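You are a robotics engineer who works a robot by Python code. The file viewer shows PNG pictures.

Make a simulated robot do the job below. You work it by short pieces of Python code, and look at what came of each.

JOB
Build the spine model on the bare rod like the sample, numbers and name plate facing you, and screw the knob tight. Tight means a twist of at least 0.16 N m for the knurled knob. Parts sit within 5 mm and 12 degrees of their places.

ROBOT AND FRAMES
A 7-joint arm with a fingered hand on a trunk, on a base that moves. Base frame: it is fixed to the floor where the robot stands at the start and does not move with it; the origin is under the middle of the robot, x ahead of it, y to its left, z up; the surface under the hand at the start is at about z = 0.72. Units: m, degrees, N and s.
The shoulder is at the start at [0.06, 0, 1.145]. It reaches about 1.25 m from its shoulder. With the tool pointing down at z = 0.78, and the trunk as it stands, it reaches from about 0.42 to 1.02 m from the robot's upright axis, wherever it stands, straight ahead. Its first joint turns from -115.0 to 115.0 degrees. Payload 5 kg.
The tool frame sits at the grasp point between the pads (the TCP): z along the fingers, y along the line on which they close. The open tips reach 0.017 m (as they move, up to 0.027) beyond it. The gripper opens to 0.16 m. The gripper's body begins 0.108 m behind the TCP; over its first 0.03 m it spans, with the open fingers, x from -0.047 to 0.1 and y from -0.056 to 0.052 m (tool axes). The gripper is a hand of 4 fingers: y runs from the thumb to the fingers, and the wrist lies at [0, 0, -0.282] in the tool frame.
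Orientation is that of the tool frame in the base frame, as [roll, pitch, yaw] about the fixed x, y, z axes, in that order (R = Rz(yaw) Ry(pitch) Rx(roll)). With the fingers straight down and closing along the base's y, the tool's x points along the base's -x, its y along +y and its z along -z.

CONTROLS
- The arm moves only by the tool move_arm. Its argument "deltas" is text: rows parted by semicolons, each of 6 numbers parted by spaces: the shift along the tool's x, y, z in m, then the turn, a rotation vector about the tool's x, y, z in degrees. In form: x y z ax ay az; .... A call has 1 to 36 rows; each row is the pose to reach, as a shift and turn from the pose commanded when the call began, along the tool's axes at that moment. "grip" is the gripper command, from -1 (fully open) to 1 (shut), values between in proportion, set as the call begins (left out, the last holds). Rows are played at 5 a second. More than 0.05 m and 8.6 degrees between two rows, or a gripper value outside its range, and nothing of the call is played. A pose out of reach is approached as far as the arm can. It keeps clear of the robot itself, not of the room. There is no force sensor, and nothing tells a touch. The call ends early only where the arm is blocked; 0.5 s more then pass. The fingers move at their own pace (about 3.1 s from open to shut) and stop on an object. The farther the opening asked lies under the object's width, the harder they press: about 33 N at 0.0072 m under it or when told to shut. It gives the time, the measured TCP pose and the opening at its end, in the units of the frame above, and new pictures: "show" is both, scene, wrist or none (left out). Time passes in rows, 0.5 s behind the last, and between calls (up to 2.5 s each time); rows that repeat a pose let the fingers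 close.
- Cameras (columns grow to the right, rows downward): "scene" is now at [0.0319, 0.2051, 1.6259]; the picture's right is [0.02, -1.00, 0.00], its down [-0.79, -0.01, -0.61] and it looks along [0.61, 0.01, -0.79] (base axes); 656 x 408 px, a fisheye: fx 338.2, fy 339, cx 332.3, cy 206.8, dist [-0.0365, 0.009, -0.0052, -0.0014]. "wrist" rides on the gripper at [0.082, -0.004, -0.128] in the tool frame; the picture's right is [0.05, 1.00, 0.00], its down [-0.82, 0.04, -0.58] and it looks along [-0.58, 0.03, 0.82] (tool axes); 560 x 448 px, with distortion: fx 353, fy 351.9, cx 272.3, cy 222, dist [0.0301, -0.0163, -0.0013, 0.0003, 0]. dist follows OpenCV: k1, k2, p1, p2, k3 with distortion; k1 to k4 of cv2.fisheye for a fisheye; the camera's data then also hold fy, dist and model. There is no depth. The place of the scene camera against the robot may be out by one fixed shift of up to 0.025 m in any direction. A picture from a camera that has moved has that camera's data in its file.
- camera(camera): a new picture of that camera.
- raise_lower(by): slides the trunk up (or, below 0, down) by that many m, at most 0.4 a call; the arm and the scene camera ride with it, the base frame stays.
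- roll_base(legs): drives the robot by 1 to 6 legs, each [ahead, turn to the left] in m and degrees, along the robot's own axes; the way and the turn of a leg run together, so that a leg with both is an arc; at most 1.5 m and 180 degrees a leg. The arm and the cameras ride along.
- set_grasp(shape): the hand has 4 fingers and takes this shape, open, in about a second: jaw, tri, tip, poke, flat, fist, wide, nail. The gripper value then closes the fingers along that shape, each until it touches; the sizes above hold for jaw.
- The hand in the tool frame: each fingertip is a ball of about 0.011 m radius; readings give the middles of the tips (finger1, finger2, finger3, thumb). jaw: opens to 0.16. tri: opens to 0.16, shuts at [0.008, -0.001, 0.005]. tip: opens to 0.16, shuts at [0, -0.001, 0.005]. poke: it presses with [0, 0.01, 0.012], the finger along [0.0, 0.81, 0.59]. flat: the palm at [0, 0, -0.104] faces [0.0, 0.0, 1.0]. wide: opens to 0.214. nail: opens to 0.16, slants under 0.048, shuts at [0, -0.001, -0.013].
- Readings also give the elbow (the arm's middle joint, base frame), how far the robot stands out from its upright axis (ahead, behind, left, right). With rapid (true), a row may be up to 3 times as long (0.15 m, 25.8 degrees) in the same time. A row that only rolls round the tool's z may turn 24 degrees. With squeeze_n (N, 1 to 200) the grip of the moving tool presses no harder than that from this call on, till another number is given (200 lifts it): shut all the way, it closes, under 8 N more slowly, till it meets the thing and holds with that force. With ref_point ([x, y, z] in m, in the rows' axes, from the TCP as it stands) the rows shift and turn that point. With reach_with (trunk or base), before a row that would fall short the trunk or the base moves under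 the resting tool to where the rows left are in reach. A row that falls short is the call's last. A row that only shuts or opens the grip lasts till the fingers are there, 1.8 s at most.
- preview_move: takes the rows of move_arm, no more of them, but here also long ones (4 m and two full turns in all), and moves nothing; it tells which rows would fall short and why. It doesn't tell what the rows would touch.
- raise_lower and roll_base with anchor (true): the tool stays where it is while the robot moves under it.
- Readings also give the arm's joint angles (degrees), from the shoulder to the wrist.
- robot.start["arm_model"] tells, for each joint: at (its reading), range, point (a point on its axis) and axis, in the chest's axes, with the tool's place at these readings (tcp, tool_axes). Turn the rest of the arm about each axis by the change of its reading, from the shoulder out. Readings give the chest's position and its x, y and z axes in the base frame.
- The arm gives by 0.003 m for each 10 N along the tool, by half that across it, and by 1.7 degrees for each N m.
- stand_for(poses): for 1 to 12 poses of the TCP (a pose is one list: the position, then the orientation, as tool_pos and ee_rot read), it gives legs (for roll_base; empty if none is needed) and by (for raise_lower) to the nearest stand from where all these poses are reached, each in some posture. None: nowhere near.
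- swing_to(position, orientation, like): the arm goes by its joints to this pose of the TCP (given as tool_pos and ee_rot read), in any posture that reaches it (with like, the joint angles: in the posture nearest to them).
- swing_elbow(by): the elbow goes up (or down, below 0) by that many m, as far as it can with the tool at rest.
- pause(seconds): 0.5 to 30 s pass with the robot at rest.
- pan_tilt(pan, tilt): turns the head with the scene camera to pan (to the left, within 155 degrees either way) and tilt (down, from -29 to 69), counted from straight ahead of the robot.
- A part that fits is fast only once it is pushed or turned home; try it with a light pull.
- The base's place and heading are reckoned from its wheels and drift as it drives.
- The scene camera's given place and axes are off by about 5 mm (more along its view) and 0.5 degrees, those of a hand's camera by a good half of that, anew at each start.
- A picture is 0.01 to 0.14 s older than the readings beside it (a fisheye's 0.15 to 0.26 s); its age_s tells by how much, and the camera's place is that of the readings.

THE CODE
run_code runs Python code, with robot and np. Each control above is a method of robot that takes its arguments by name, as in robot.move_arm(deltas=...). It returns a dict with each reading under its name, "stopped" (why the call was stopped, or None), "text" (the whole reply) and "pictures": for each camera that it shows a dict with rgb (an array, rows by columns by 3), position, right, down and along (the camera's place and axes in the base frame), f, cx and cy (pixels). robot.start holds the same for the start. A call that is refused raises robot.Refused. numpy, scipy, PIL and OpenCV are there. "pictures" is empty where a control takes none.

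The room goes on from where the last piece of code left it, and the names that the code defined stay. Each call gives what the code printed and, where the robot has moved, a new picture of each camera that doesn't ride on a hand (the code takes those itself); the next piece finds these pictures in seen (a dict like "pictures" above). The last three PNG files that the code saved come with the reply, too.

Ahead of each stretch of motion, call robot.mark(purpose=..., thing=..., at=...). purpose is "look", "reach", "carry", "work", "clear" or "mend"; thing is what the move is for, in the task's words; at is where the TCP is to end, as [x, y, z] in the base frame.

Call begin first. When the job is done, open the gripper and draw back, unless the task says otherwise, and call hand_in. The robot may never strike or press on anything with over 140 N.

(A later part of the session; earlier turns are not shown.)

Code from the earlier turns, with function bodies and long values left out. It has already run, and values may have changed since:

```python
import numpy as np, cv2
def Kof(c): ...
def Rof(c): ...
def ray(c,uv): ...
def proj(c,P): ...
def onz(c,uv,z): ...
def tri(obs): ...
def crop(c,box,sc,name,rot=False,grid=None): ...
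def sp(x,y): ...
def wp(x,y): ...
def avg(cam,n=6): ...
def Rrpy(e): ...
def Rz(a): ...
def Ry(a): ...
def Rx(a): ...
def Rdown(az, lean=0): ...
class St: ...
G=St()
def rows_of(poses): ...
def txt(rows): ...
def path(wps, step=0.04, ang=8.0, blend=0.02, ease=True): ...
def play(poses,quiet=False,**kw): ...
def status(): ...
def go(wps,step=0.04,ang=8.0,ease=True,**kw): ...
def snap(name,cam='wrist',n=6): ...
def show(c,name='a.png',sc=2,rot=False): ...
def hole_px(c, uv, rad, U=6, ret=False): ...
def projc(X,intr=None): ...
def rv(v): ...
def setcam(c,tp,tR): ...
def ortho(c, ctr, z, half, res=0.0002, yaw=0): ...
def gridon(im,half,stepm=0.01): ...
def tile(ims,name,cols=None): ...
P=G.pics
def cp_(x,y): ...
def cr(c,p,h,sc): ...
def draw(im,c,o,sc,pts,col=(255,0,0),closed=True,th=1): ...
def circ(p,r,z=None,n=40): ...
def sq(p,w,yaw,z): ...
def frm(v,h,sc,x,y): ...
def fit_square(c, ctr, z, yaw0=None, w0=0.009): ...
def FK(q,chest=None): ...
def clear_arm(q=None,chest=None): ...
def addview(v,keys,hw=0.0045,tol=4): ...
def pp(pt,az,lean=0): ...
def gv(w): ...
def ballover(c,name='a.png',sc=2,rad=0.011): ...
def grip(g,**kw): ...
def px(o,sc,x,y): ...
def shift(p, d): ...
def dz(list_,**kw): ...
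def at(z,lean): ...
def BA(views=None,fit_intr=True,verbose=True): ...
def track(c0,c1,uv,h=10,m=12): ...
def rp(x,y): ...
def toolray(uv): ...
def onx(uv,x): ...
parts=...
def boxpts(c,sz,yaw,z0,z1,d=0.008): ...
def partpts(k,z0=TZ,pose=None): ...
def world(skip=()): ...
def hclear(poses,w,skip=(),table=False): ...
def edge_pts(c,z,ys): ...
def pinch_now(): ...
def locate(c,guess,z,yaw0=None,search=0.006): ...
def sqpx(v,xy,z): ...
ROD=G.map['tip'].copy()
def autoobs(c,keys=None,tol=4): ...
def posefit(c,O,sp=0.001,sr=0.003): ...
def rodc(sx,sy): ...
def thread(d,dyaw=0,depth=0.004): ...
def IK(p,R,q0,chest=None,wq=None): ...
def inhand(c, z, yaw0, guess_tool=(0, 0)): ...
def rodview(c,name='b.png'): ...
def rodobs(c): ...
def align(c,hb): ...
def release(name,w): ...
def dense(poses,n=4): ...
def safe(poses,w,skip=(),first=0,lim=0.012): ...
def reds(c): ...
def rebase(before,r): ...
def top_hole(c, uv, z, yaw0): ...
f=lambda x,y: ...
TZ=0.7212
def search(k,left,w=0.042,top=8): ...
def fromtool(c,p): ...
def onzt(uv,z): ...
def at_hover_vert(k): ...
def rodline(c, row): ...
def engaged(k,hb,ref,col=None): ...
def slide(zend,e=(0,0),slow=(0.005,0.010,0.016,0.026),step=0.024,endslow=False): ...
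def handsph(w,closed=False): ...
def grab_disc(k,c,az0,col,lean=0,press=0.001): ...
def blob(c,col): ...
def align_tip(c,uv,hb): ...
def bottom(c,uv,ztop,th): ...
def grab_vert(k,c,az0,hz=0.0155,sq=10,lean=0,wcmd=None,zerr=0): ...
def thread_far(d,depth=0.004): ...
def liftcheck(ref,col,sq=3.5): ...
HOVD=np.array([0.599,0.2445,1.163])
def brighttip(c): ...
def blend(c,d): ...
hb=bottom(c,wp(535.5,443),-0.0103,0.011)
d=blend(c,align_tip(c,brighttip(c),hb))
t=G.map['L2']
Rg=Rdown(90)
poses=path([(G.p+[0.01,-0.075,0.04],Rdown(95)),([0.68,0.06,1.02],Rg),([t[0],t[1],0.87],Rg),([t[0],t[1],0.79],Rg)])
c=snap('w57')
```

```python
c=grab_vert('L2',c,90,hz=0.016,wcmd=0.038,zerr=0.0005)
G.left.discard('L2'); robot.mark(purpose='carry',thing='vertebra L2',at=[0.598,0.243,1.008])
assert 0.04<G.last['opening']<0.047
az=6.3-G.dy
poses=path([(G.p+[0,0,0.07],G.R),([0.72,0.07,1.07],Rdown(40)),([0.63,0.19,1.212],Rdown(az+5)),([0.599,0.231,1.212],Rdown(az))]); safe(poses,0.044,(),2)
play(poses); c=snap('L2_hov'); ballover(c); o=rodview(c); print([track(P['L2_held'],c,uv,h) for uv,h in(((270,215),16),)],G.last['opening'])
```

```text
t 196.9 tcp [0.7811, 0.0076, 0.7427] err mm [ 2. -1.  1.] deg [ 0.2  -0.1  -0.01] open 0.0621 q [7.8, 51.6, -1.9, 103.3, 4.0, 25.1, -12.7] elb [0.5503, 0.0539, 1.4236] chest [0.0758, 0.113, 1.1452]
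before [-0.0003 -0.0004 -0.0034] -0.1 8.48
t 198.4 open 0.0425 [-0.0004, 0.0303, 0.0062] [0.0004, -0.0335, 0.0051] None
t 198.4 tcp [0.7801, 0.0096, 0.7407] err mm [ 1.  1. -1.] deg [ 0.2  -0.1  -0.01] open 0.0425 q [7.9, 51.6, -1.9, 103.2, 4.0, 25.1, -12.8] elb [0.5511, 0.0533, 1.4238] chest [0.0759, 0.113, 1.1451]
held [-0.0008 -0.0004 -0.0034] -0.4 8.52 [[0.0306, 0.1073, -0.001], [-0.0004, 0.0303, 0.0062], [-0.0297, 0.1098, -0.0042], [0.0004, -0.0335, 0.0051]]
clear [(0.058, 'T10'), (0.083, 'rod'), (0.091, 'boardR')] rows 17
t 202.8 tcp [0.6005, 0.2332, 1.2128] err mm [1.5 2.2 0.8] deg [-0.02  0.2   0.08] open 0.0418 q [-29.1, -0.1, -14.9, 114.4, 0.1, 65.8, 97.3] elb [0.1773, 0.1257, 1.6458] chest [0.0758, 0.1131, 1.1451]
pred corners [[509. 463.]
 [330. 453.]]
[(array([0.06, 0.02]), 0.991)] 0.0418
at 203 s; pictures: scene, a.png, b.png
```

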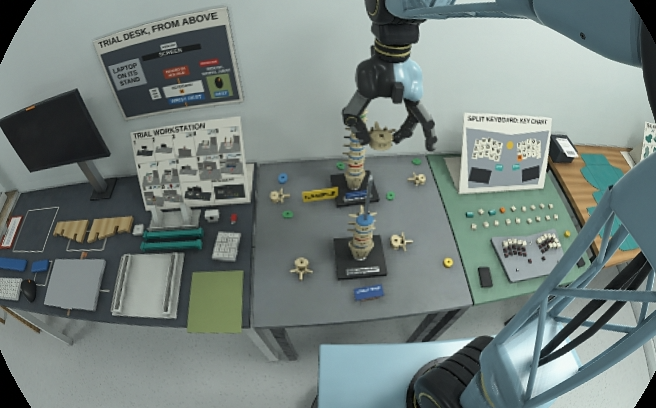

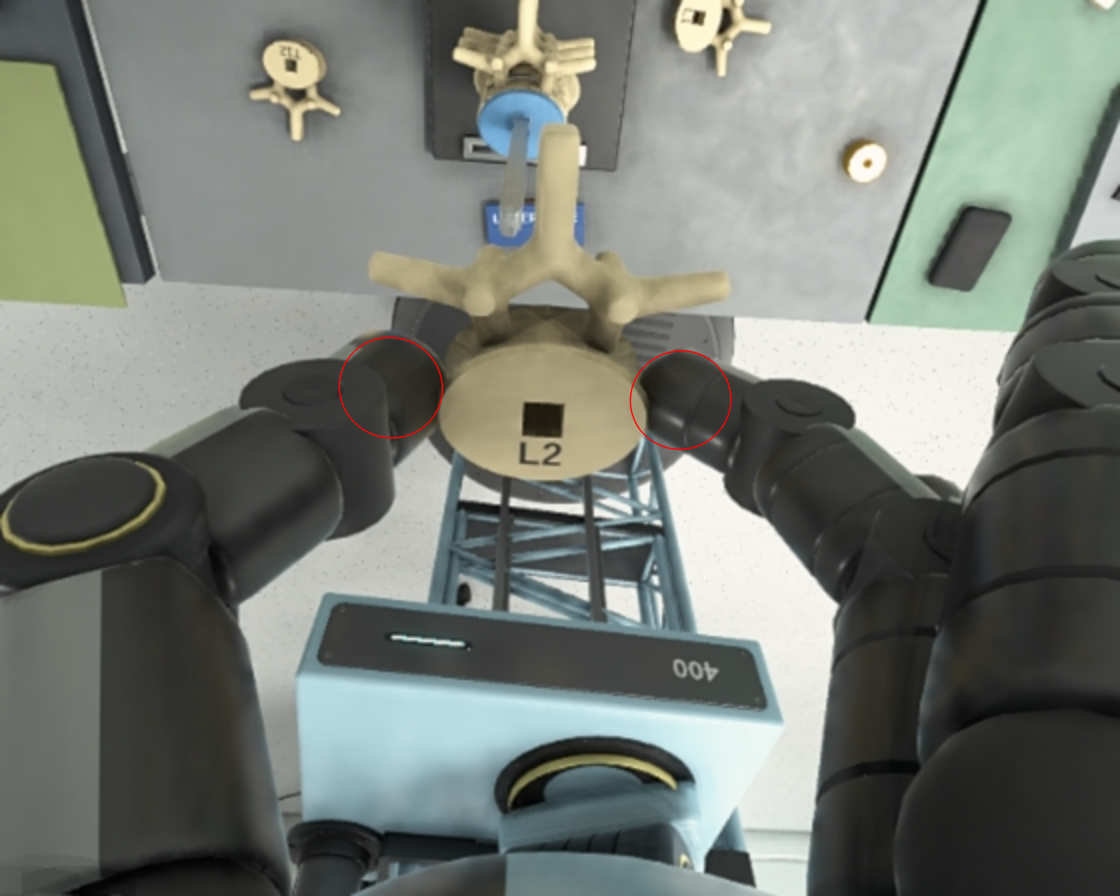

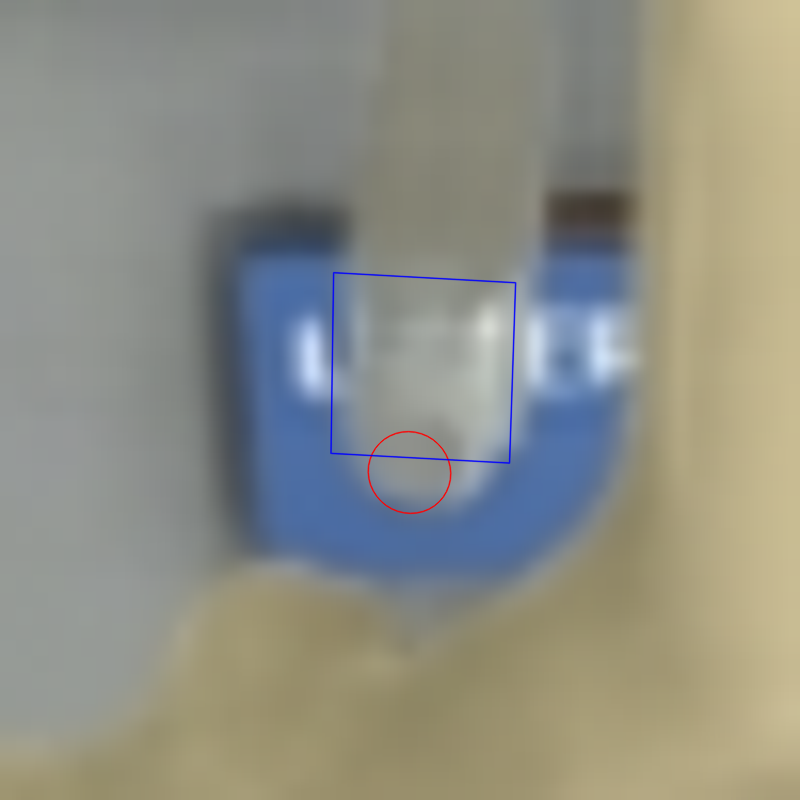

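```python
hb=np.array([-0.0004,-0.0004,0.0208])
d=blend(c,align_tip(c,px(o,16,426,461),hb)); print(d)
thread_far(d,0.005)
c=snap('L2_eng'); posefit(c,autoobs(c),sp=np.array([0.002,0.002,0.001])); e=ROD-fromtool(c,hb); print(e,track(P['L2_hov'],c,(270,215),16)); crop(c,(200,40,350,260),5,'a.png')
```

```text
pose err mm [-0.16  0.61  0.72] deg [0.01 0.07 0.24] {'L1': 0.2, 'T12': 0.3, 'tip': 0.0}
to tip [-0.0006  0.0116 -0.0895]
[-0.0005  0.0118 -0.0895]
t 204.4 tcp [0.5998, 0.2424, 1.1174] err mm [ 1.3 -0.4 -0.1] deg [-0.02  0.2   0.18] open 0.0418 q [-28.7, 5.2, -14.0, 121.6, 1.7, 53.6, 96.9] elb [0.2178, 0.1446, 1.6396] chest [0.0758, 0.1131, 1.1451]
pose err mm [-0.59 -0.76  0.74] deg [-0.02  0.03  0.26] {'knob': 0.0, 'L1': 0.1, 'T12': 0.2}
[0.0003 0.0012 0.005 ] (array([-0.02,  0.01]), 0.998)
at 204 s; pictures: scene, a.png
```

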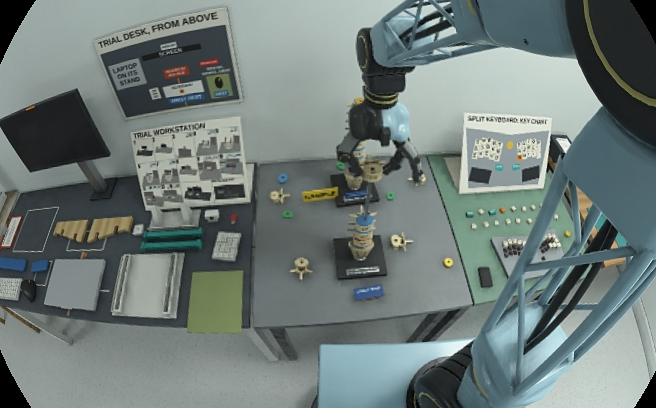

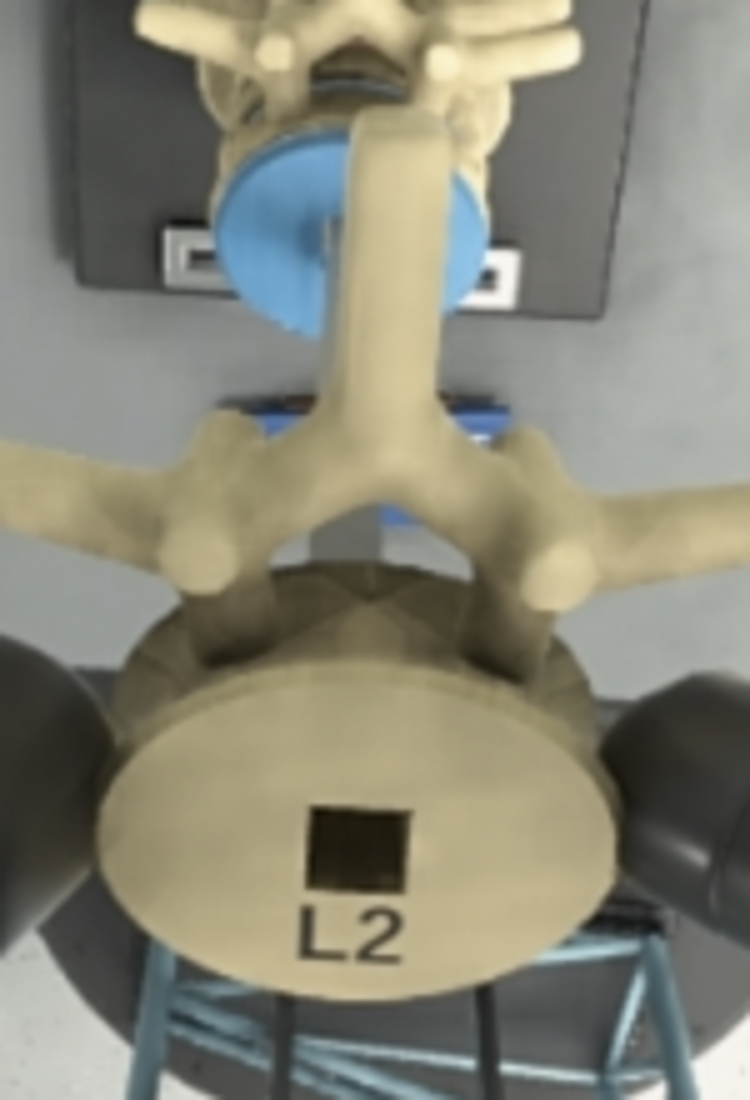

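```python
slide(1.008,(0.0002,0.001))
c=snap('tmp',n=3); print(track(P['L2_hov'],c,(300,150),10))
c=P['w48']; posefit(c,autoobs(c,['gL','bM','bF','L4'],tol=6),sp=0.003)
print('board corner',onz(c,wp(755,700),TZ+0.003),'base edge',onz(c,wp(630,860),TZ+0.003),'back edge',onz(c,[wp(275,833),wp(420,848)],TZ))
print('T11',tri([(c,hole_px(c,wp(554,709),4)),(P['w1'],G.obs['w1']['T11'])]))
c7=P['w7']; print('board',tri([(P['s34'],f(533,263)),(P['s35'],f(475,14))]),tri([(P['s34'],f(560,464)),(P['s35'],f(490,255))]),onz(c7,wp(906,278),TZ+0.003))
c2=P['w22']; setcam(c2,c2['cp'],c2['cR']); print(onz(c2,rp(122,570),TZ+0.003), tri([(c2,rp(103,378)),(P['s34'],f(549,383))]))
crop(c,(190,330,440,448),5,'a.png',True)
```

```text
t 206.6 tcp [0.6016, 0.2439, 1.0094] err mm [2.9 0.1 1.4] deg [-0.02  0.2   0.18] open 0.0412 q [-27.2, 13.9, -13.1, 127.3, 5.2, 39.4, 93.7] elb [0.2829, 0.1786, 1.6202] chest [0.076, 0.1133, 1.1452]
(array([-0.99,  1.  ]), 0.986)
pose err mm [ 0.88 -1.22  1.26] deg [ 0.01 -0.06  0.16] {'gL': 0.4, 'bM': 0.0, 'bF': 0.1, 'L4': 0.1}
board corner [[0.8128 0.6248 0.7242]] base edge [[0.9726 0.6376 0.7242]] back edge [[1.0216 0.4412 0.7212]
 [1.0095 0.5217 0.7212]]
T11 (array([0.8279, 0.5324, 0.7421]), [0.0001, 0.0001])
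board (array([0.9615, 0.6373, 0.9809]), [0.0006, 0.0006]) (array([0.8156, 0.6218, 0.7197]), [0.0006, 0.0006]) [[0.8077 0.6233 0.7242]]
[[0.8105 0.6238 0.7242]] (array([0.8334, 0.6012, 0.8752]), [0.0054, 0.0054])
at 207 s; pictures: scene, a.png
```

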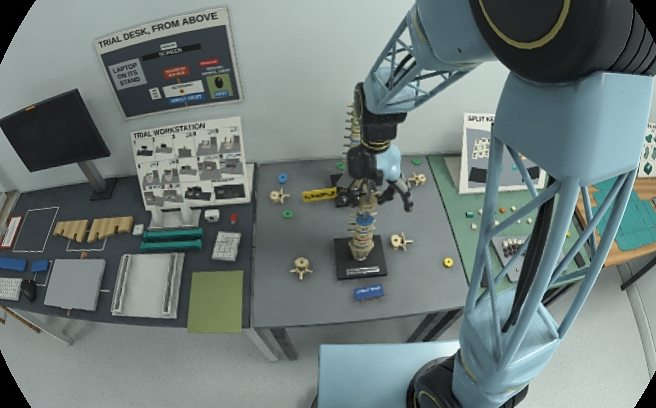

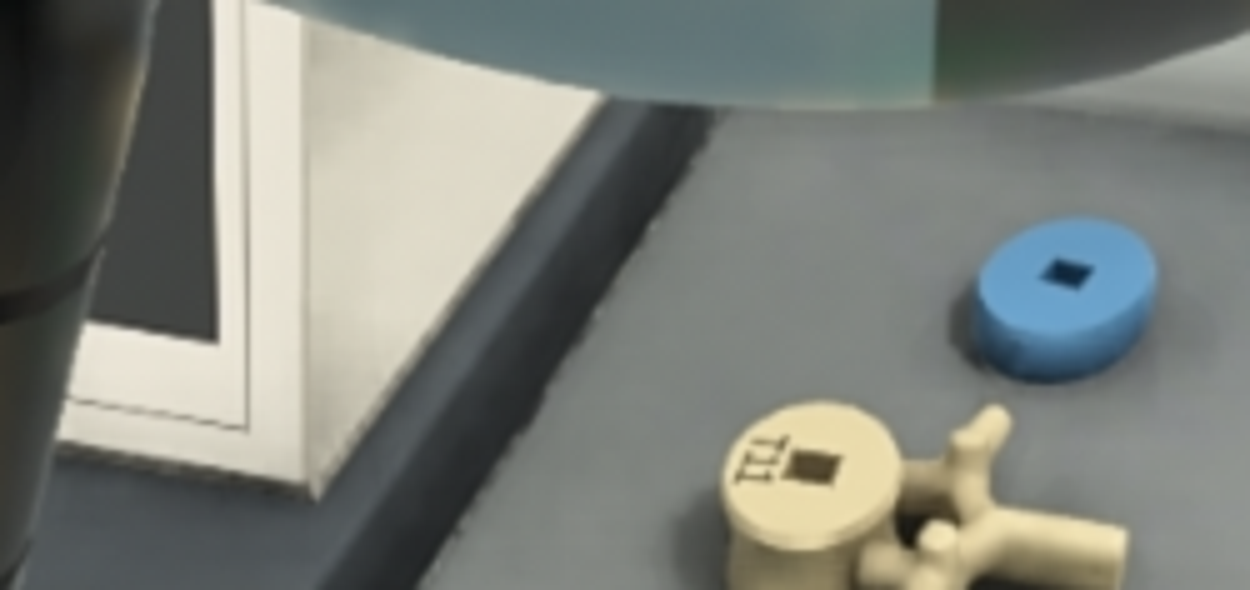

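```python
_w=world
def world(skip=()):
    W=_w(skip); s=np.linspace(0,1,30)[:,None]
    W['boardL']=np.vstack([np.array([0.811,0.622,0.722])+s*np.array([0.149,0.013,0.262])+np.array([-0.1,1,0])*d for d in np.arange(0,0.3,0.02)]+[np.array([0.811,0.622,0.724])+s*np.array([0.17,0.015,0])])
    return W
G.map['T11']=np.array([0.8279,0.5324,0.7425]); parts['T11']=(0.8279,0.5324,97,0.02,0.015,0.0215)
robot.mark(purpose='clear',thing='vertebra L2',at=[0.598,0.243,1.008])
G.last=robot.set_grasp(shape='nail'); G.stack=0.961; G.nail=True
c=snap('w58'); show(c,'b.png',1.5)
t=G.map['bF']; Rg=Rdown(0,-8)
poses=path([(G.p+[0.085,0.01,0.025],Rdown(5)),([0.72,0.46,1.02],Rdown(0,-5)),([0.89,0.508,0.88],Rg),([t[0]-0.001,t[1],0.80],Rg),([t[0]-0.001,t[1],0.762],Rg)])
safe(poses[:8],0.15,('bF',),1); safe(poses,0.06,('bF',),8,lim=0.006)
print(hclear([(np.array([t[0],t[1],TZ]),Rg)],0.044,('bF',)),robot.preview_move(deltas=txt(rows_of(poses+[(np.array([t[0],t[1],TZ]),Rg)])))['text'].split('\n')[0])
robot.mark(purpose='reach',thing='blue disc',at=[0.919,0.515,0.721])
play(poses,grip=gv(0.044)); print(clear_arm())
c=snap('w59'); ballover(c); print(locate(c,t,0.7323,0),t); posefit(c,autoobs(c,['gL','T12','bF','T11'],tol=6),sp=0.003)
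```

```text
clear [(0.022, 'rod'), (0.056, 'stack'), (0.08, 'sample')] rows 8
clear [(0.008, 'wall'), (0.031, 'boardL'), (0.045, 'sign')] rows 18
[(0.007, 'wall'), (0.036, 'sample'), (0.042, 'boardL')] every row is in reach
t 211.6 tcp [0.9216, 0.5156, 0.7626] err mm [3.4 1.  0.6] deg [-0.1  -0.    0.19] open 0.0425 q [-34.6, 66.4, -12.1, 65.3, 10.5, 42.5, 112.9] elb [0.5304, 0.3795, 1.3092] chest [0.0758, 0.1134, 1.1454]
{'rod': 0.145, 'sample': 0.154}
(array([0.92  , 0.5148, 0.7323]), np.float64(-5.96703847089316), np.float64(8.62784700008161)) [0.9192 0.5146 0.7323]
pose err mm [-0.16 -0.1   2.41] deg [ 0.07 -0.15  0.16] {'gL': 0.5, 'bF': 0.0, 'T11': 0.4}
at 212 s; pictures: scene, b.png, a.png
```

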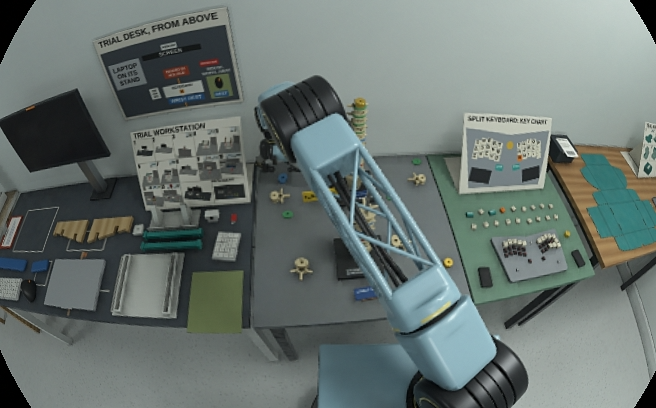

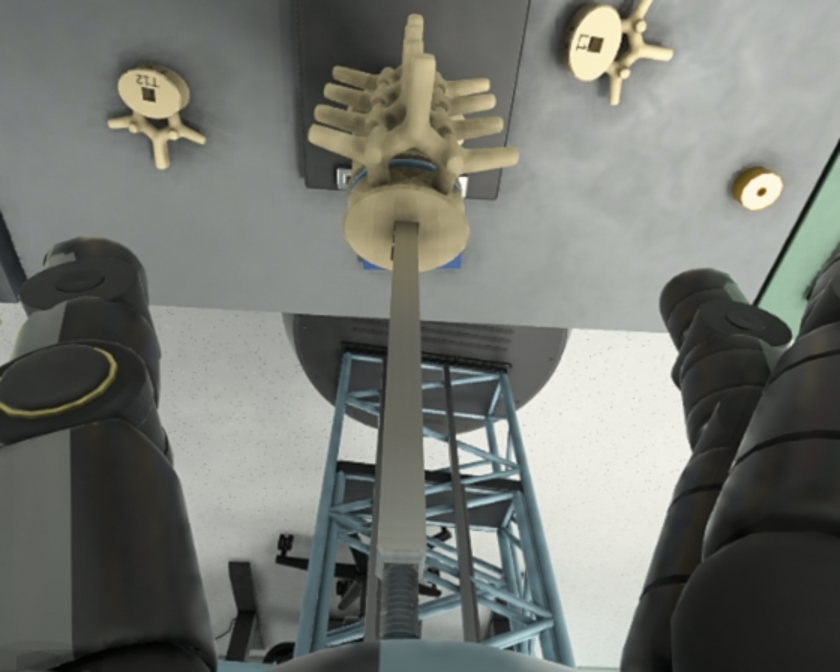

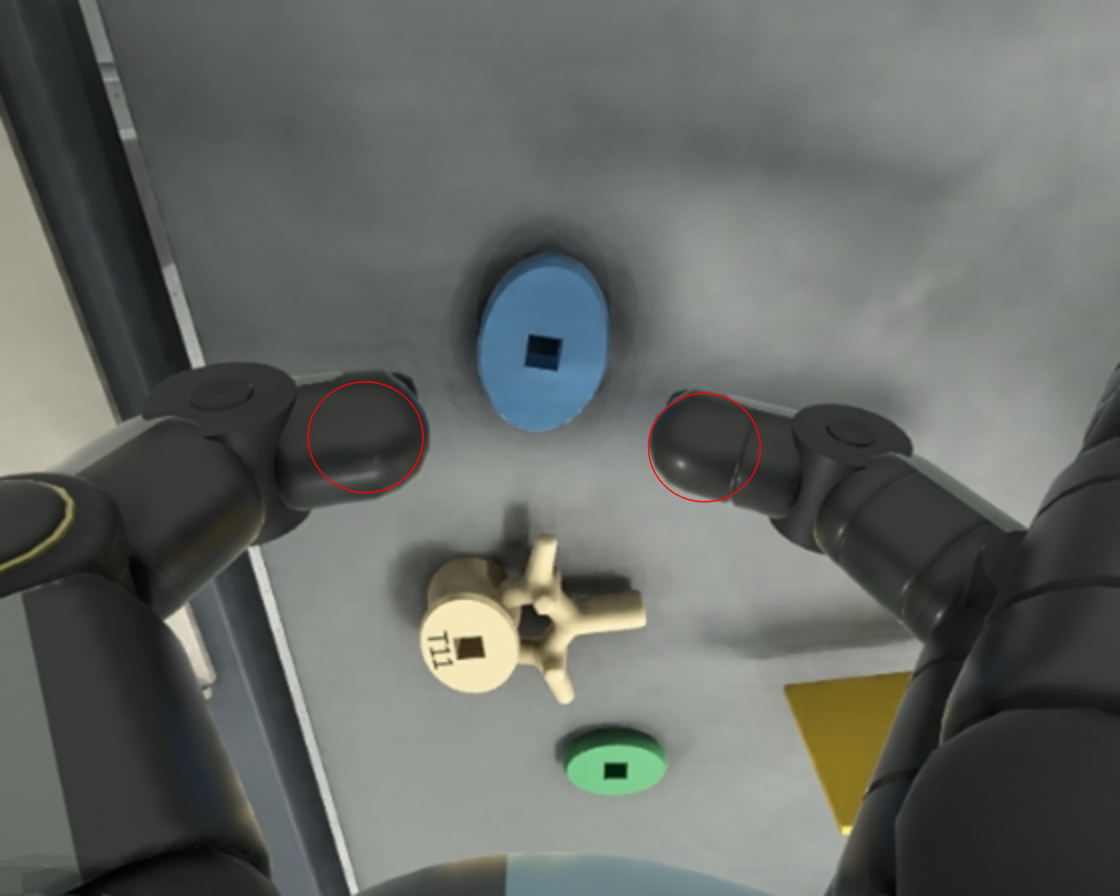

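```python
c=grab_disc('bF',c,-6,'b',-8,press=0.0025)
```

```text
t 213.1 tcp [0.9228, 0.5122, 0.72] err mm [ 1.7 -0.4  1.3] deg [-0.18  0.22  0.14] open 0.0425 q [-35.2, 70.4, -13.7, 63.1, 12.2, 41.4, 118.3] elb [0.5326, 0.3847, 1.2765] chest [0.0759, 0.1133, 1.1454]
before [ 0.0025 -0.0034 -0.0133] -0.4 8.44 [[0.0299, 0.1219, -0.0134], [-0.0003, 0.0322, -0.012], [-0.0298, 0.1236, -0.0142], [0.0, -0.0352, -0.0134]]
t 213.8 open 0.0327 [-0.0008, 0.0259, -0.0108] [0.0005, -0.0278, -0.0132] None
t 213.8 tcp [0.9228, 0.5119, 0.7198] err mm [ 1.7 -0.7  1.1] deg [-0.36  0.34  0.11] open 0.0327 q [-35.3, 70.4, -13.8, 63.1, 12.2, 41.5, 118.4] elb [0.5357, 0.3882, 1.2733] chest [0.0758, 0.1132, 1.1454]
held [ 0.0023 -0.0007 -0.0133] 0.1 8.51
at 214 s; pictures: scene, a.png
```

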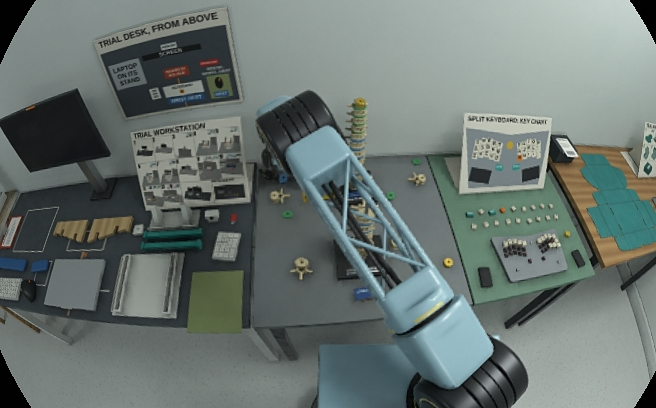

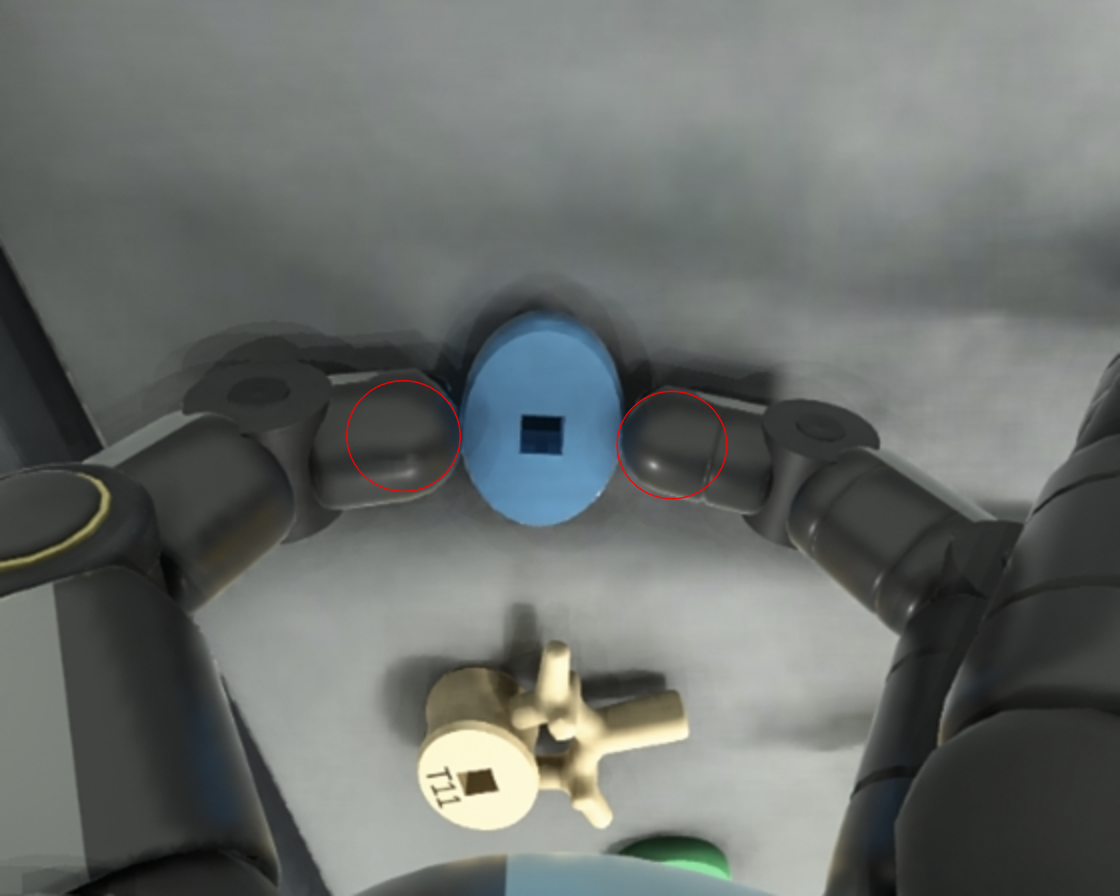

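```python
def liftcheck(ref,col,sq=3.5,rows=(-0.0005,-0.001,-0.0015,-0.007,-0.016,-0.028)):
    dz(list(rows),quiet=True,squeeze_n=sq); c=snap('lift',n=3); d=blob(c,col)-blob(ref,col); print('lift',d,G.last['opening'])
    if np.abs(d[:2]).max()>2.5 or abs(d[2])>5: ballover(c); raise RuntimeError('slipped')
G.left.discard('bF'); robot.mark(purpose='carry',thing='blue disc',at=[0.598,0.243,1.008])
liftcheck(P['bF_held'],'b')
HOVD=np.array([0.598,0.2445,1.168])
poses=path([(G.p+[-0.02,-0.002,0.11],G.R),([0.76,0.46,1.06],Rdown(35,-8)),([0.64,0.31,1.175],Rdown(80,-8)),(HOVD,Rdown(96.4,-8))]); safe(poses,0.033,lim=0.004)
play(poses,squeeze_n=3); c=snap('bF_hov'); ballover(c); o=rodview(c); print(blob(c,'b')-blob(P['bF_held'],'b'))
```

```text
lift [-2.54 -0.56 -0.47] 0.0302
Traceback (most recent call last):
  File "code107", line 6, in <module>
    liftcheck(P['bF_held'],'b')
    ~~~~~~~~~^^^^^^^^^^^^^^^^^^
  File "code107", line 4, in liftcheck
    if np.abs(d[:2]).max()>2.5 or abs(d[2])>5: ballover(c); raise RuntimeError('slipped')
                                                            ^^^^^^^^^^^^^^^^^^^^^^^^^^^^^
RuntimeError: slipped
at 215 s; pictures: scene, a.png
```

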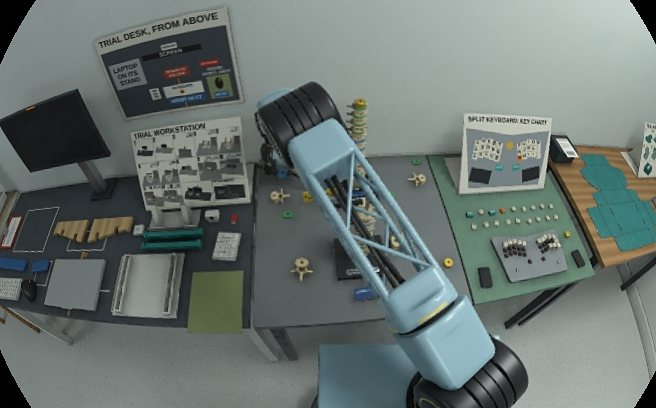

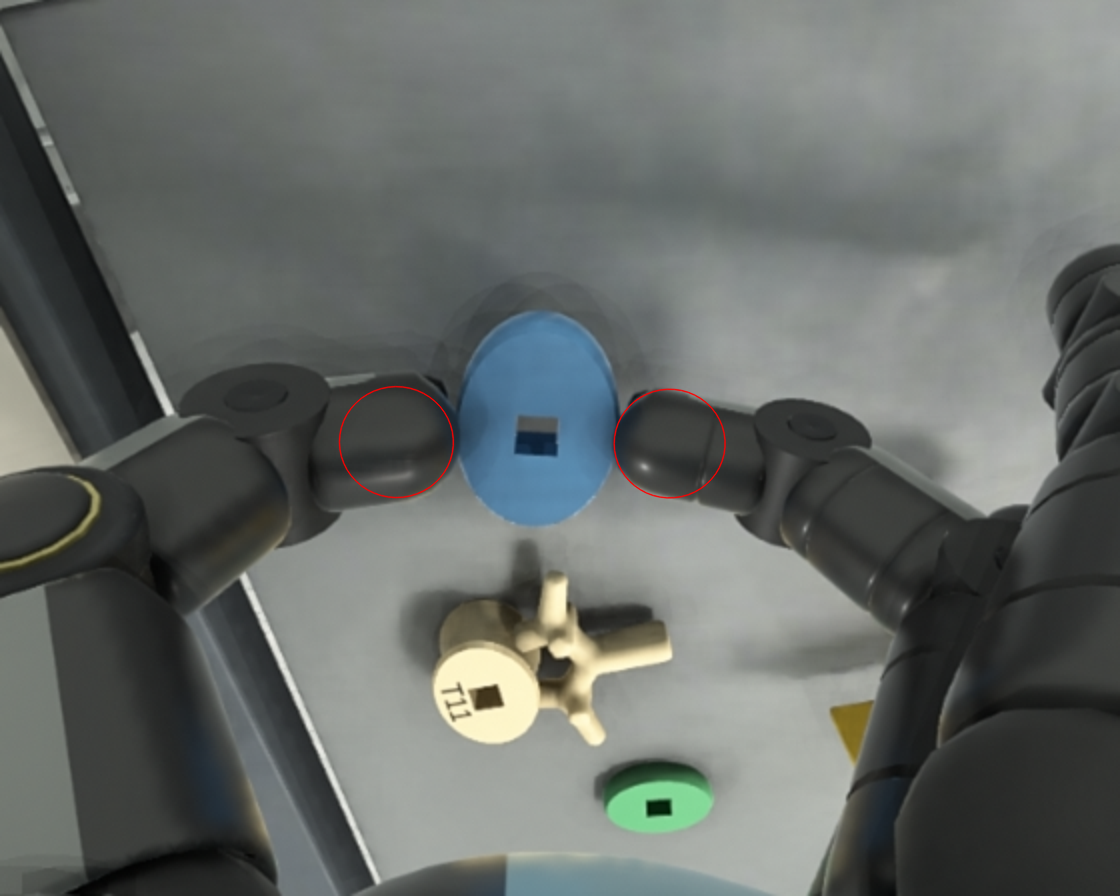

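```python
P['bF_lift']=P['lift']
HOVD=np.array([0.598,0.2445,1.168])
poses=path([(G.p+[-0.02,-0.002,0.11],G.R),([0.76,0.46,1.06],Rdown(35,-8)),([0.64,0.31,1.175],Rdown(80,-8)),(HOVD,Rdown(96.4,-8))]); safe(poses,0.033,lim=0.004)
play(poses,squeeze_n=3); c=snap('bF_hov'); ballover(c); o=rodview(c); print(blob(c,'b')-blob(P['bF_lift'],'b'))
```

```text
clear [(0.007, 'wall'), (0.031, 'sign'), (0.036, 'sample')] rows 19
t 220.0 tcp [0.5993, 0.2469, 1.1678] err mm [ 1.3  2.4 -0.2] deg [-0.09 -0.11 -0.31] open 0.0302 q [-9.3, 1.7, 2.0, 119.0, 9.1, 58.8, 0.5] elb [0.1925, 0.1241, 1.6457] chest [0.0763, 0.114, 1.1471]
pred corners [[306. 467.]
 [314. 268.]]
[ 0.08  0.49 -1.54]
at 220 s; pictures: scene, a.png, b.png
```

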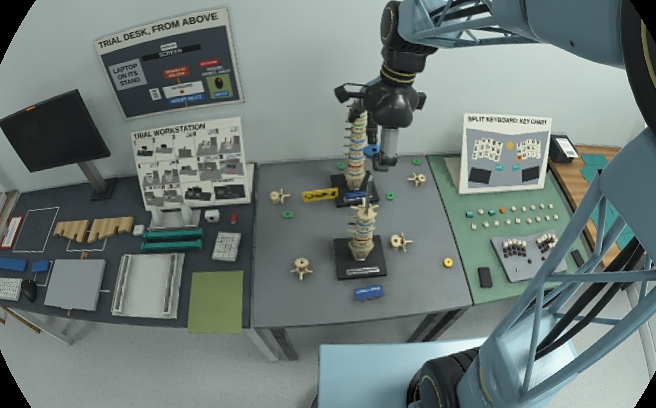

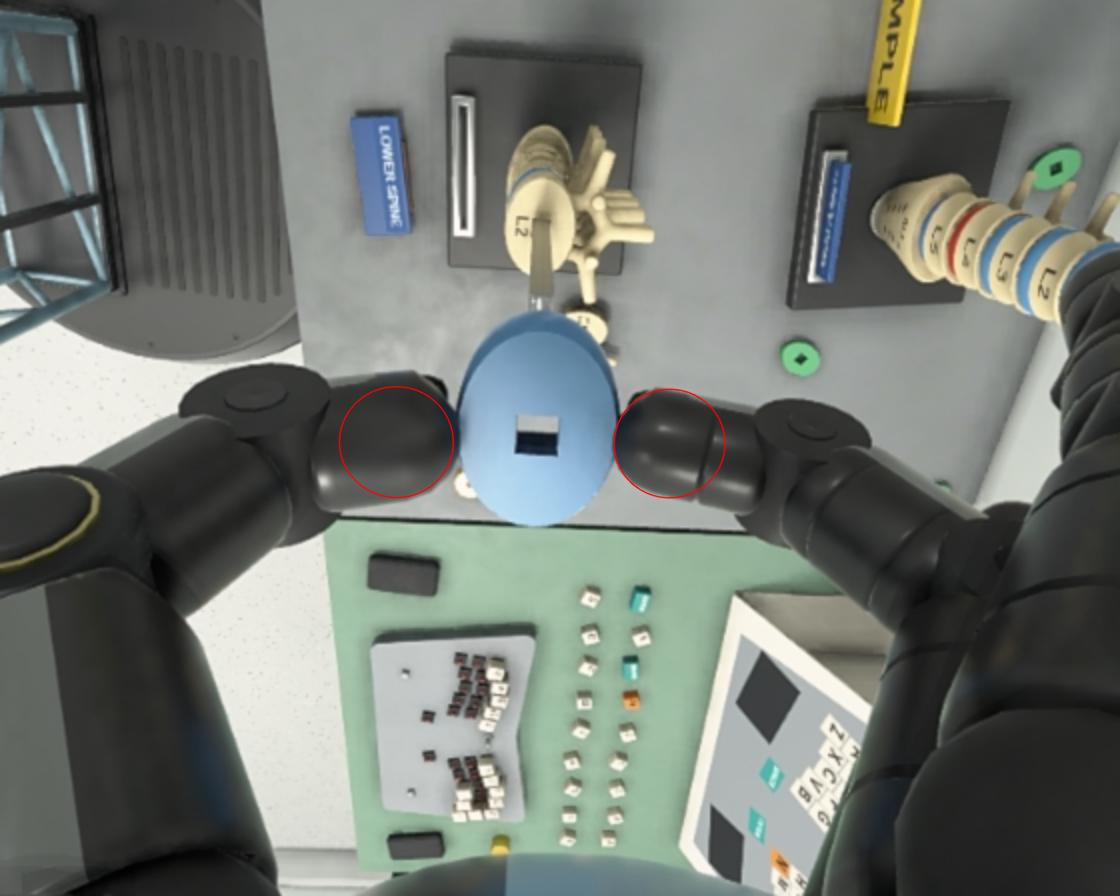

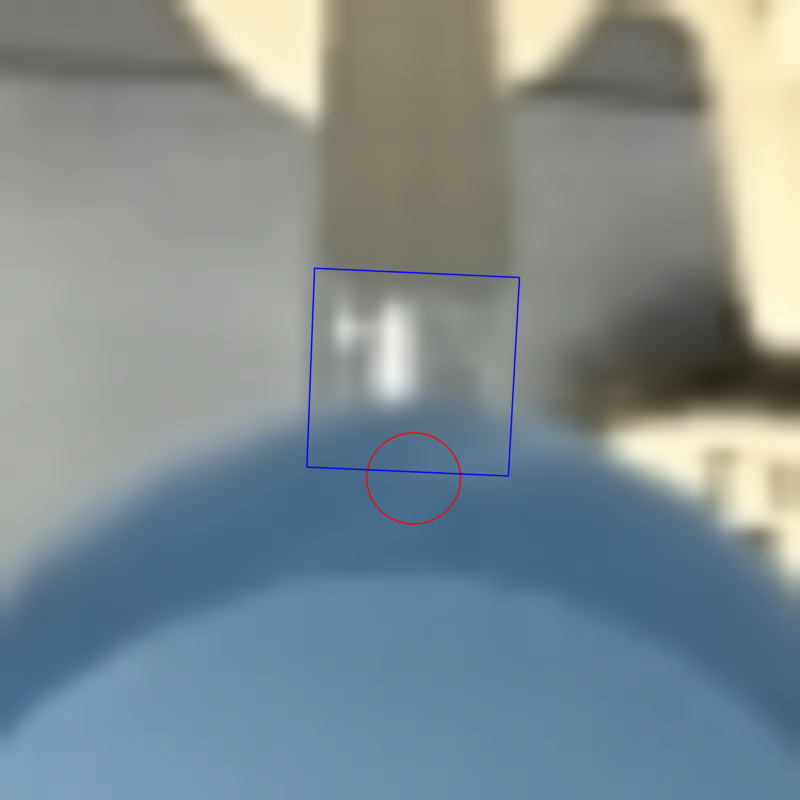

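```python
hb=bottom(c,wp(537,436),-0.0118,0.011)
d=blend(c,align_tip(c,px(o,16,411,465),hb)); print(d)
thread_far(d,0.006); e=engaged('bF',hb,P['bF_hov'],'b'); crop(P['bF_eng'],(200,130,340,290),5,'a.png')
```

```text
hole bottom in tool [-0.0008 -0.0014 -0.0009]
pose err mm [ 0.05 -0.28  0.13] deg [-0.16 -0.1  -0.05] {'gM': 0.1, 'tip': 0.0}
to tip [ 0.0011  0.0004 -0.0665]
[ 0.0013  0.0002 -0.0665]
t 221.6 tcp [0.6009, 0.2458, 1.0953] err mm [ 1.6  1.1 -0.2] deg [-0.1  -0.01 -0.3 ] open 0.0302 q [-9.2, 6.4, 2.1, 123.8, 10.0, 49.5, -1.2] elb [0.2339, 0.1311, 1.6377] chest [0.0763, 0.1139, 1.1471]
pose err mm [ 0.13 -0.99  0.24] deg [-0.04 -0.08 -0.15] {'knob': 0.1, 'gM': 0.1}
engaged: offset mm [-0.   0.9  5.9] lat 0.22 shift px [-0.11  0.03]
at 222 s; pictures: scene, a.png
```

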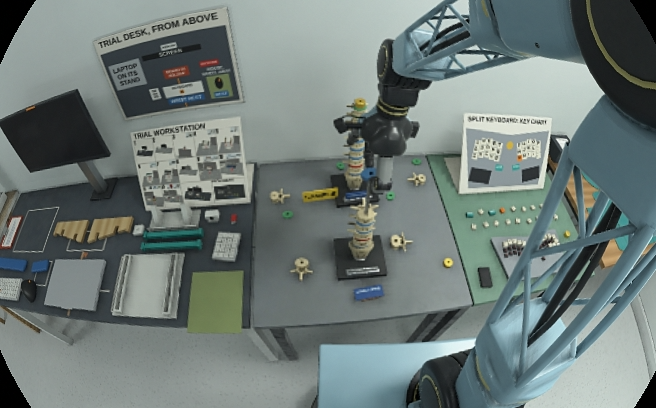

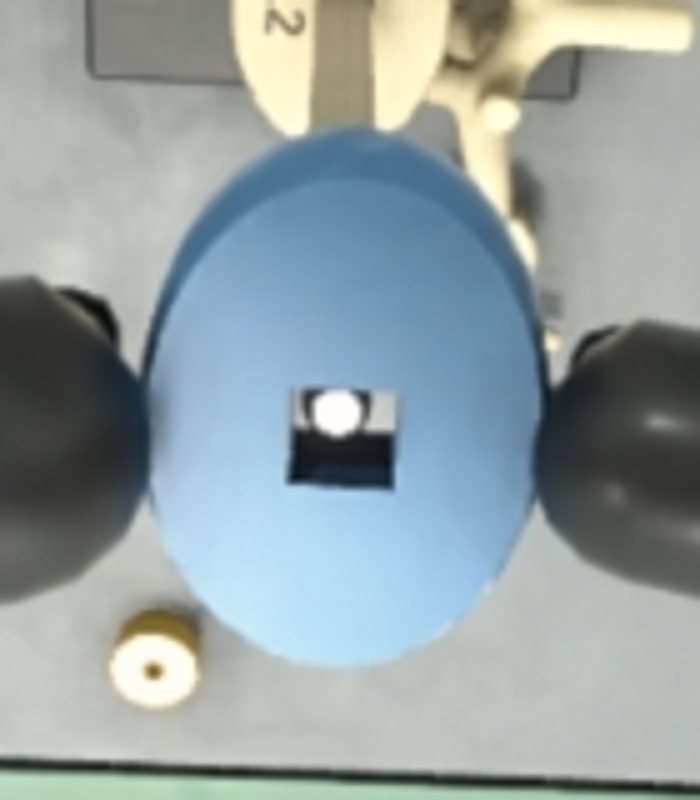

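```python
slide(1.006,(-0.0005,0.0005),slow=(0.004,0.009,0.015,0.025))
robot.mark(purpose='clear',thing='blue disc',at=[0.598,0.245,1.006])
G.last=robot.set_grasp(shape='tip'); G.stack=0.972; G.nail=False
c=snap('w60'); show(c,'b.png',1.5)
t=G.map['L1']; LE=-15
poses=path([(G.p+[0.008,-0.07,0.045],Rdown(95,-10)),pp([t[0],t[1]-0.03,1.01],91.5,LE),pp([t[0],t[1]-0.012,0.84],91.5,LE),pp([t[0],t[1],0.785],91.5,LE)])
safe(poses[:6],0.15,('L1',),1); safe(poses,0.07,('L1',),6)
print(hclear([pp([t[0],t[1],TZ+0.0155],91.5,LE)],0.06,('L1',)))
robot.mark(purpose='reach',thing='vertebra L1',at=[0.651,0.128,0.742])
play(poses,grip=gv(0.06)); print(clear_arm())
c=snap('w61'); ballover(c); print(locate(c,t,t[2],91.5),t); posefit(c,autoobs(c,tol=6),sp=0.003)
```

```text
t 223.8 tcp [0.6001, 0.2458, 1.0072] err mm [1.3 0.6 1.2] deg [-0.09 -0.11 -0.31] open 0.0302 q [-8.8, 13.7, 2.7, 128.3, 11.8, 37.8, -4.0] elb [0.2919, 0.1397, 1.6212] chest [0.0762, 0.1139, 1.1471]
clear [(0.026, 'rod'), (0.043, 'stack'), (0.113, 'sample')] rows 6
clear [(0.019, 'stack'), (0.048, 'base'), (0.065, 'sample')] rows 12
[(0.019, 'stack'), (0.03, 'base'), (0.046, 'sample')]
t 227.6 tcp [0.6517, 0.1271, 0.7875] err mm [ 0.4  0.5 -2.3] deg [-0.11  0.19  0.15] open 0.06 q [12.8, 41.4, 7.2, 123.9, 30.5, 20.0, -38.0] elb [0.4887, 0.04, 1.493] chest [0.0763, 0.1138, 1.1471]
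{'rod': 0.096, 'sample': 0.193}
(array([0.6517, 0.1288, 0.7437]), np.float64(91.78809466424035), np.float64(9.080315720756703)) [0.6513 0.1279 0.7437]
pose err mm [-0.4  -0.79  0.5 ] deg [-0.02  0.01  0.18] {'knob': 0.1, 'L1': 0.1}
at 228 s; pictures: scene, b.png, a.png
```

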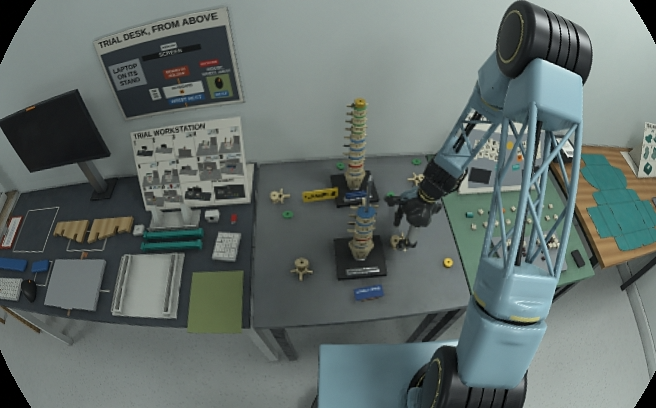

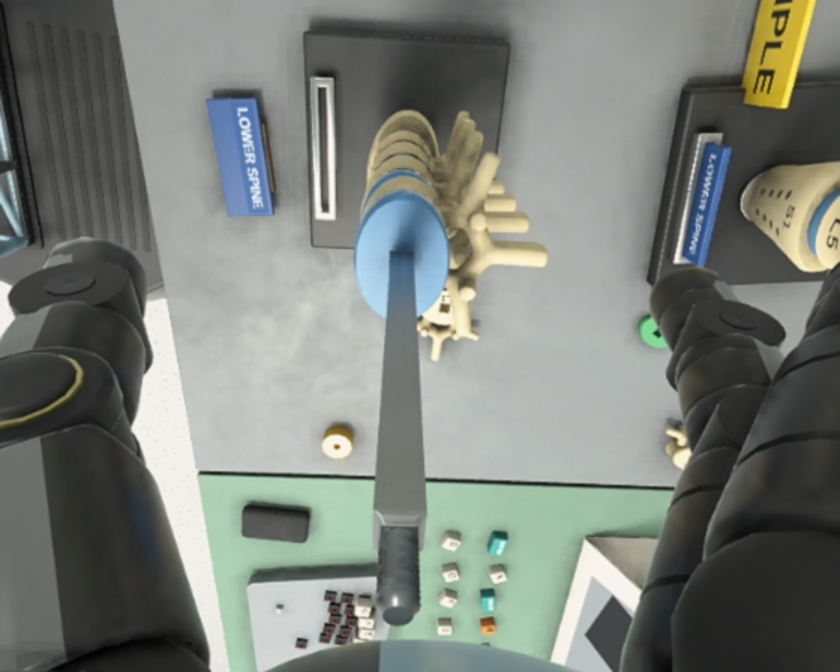

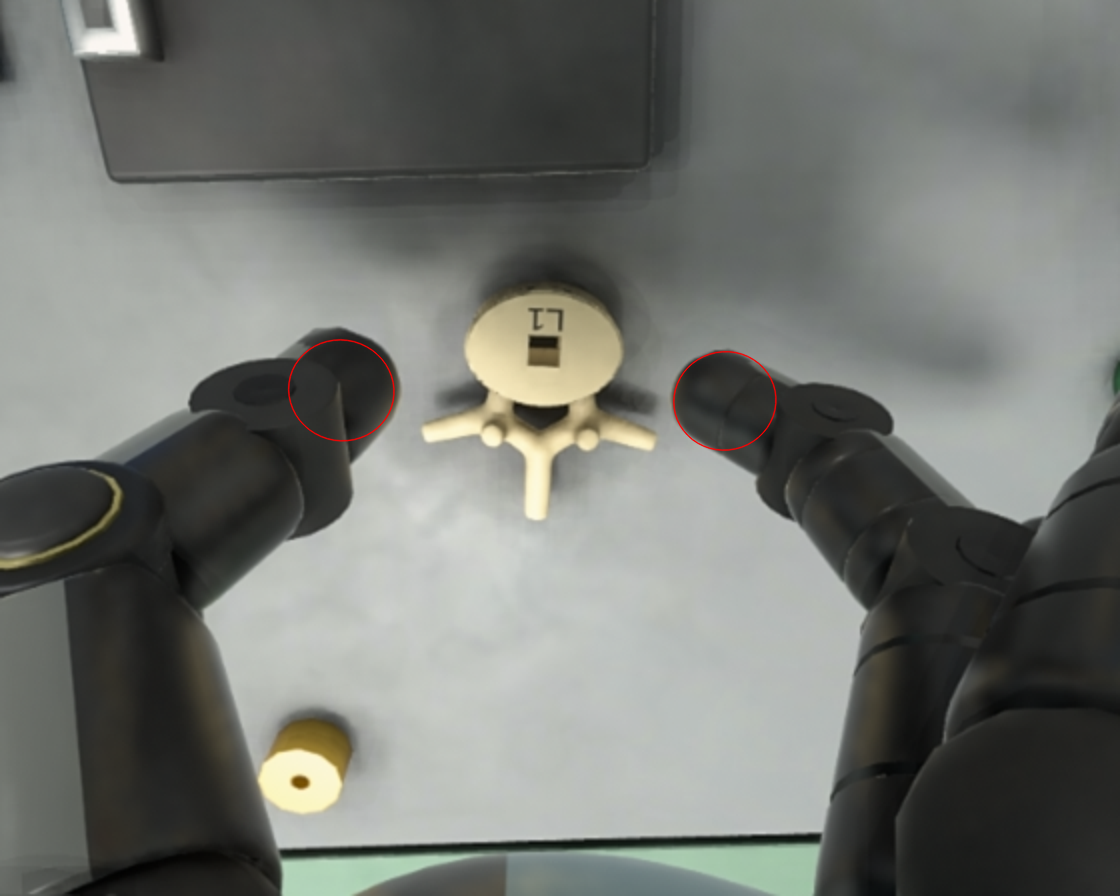

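```python
c=grab_vert('L1',c,91.5,hz=0.015,lean=LE,wcmd=0.036,zerr=0.0)
G.left.discard('L1'); robot.mark(purpose='carry',thing='vertebra L1',at=[0.598,0.243,1.003])
assert 0.038<G.last['opening']<0.045
az=186.3-G.dy; p0=pinch_now()
poses=path([pp(p0+[0,-0.012,0.08],91.8,LE),pp([0.66,0.10,1.08],125,LE),pp([0.63,0.19,1.18],170,LE),pp([0.609,0.2448,1.175],az,LE)]); safe(poses,0.042,(),1)
play(poses); c=snap('L1_hov'); ballover(c); o=rodview(c); print([track(P['L1_held'],c,uv,h) for uv,h in(((270,190),10),)],G.last['opening'])
```

```text
t 228.9 tcp [0.6523, 0.1276, 0.7412] err mm [0.7 0.5 0.2] deg [-0.    0.1  -0.26] open 0.0601 q [14.6, 47.3, 9.3, 122.3, 30.9, 15.5, -39.8] elb [0.5188, 0.0203, 1.4516] chest [0.0764, 0.1138, 1.1471]
before [ 0.0025 -0.0011 -0.002 ] 0.2 8.96
t 230.6 open 0.0398 [0.0001, 0.0289, 0.0063] [0.0001, -0.0329, 0.0035] None
t 230.6 tcp [0.6522, 0.1278, 0.7414] err mm [0.6 0.7 0.4] deg [-0.1   0.09 -0.26] open 0.0398 q [14.6, 47.2, 9.3, 122.4, 30.9, 15.5, -39.8] elb [0.5188, 0.0203, 1.4516] chest [0.0763, 0.1138, 1.1471]
held [ 0.002  -0.0012 -0.0021] 0.3 8.85 [[0.0308, 0.1094, -0.0036], [0.0001, 0.0289, 0.0063], [-0.0295, 0.1061, -0.0008], [0.0001, -0.0329, 0.0035]]
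clear [(0.022, 'stack'), (0.036, 'base'), (0.058, 'sample')] rows 18
t 234.7 tcp [0.611, 0.2456, 1.1804] err mm [0.7 0.7 0.6] deg [-0.29 -0.03 -0.24] open 0.0393 q [1.0, 11.5, 17.4, 106.6, -0.8, 77.1, -78.9] elb [0.2766, 0.122, 1.6282] chest [0.0747, 0.1141, 1.1461]
pred corners [[326. 288.]
 [521. 295.]]
[(array([0.53, 3.64]), 0.578)] 0.0393
at 235 s; pictures: scene, a.png, b.png
```

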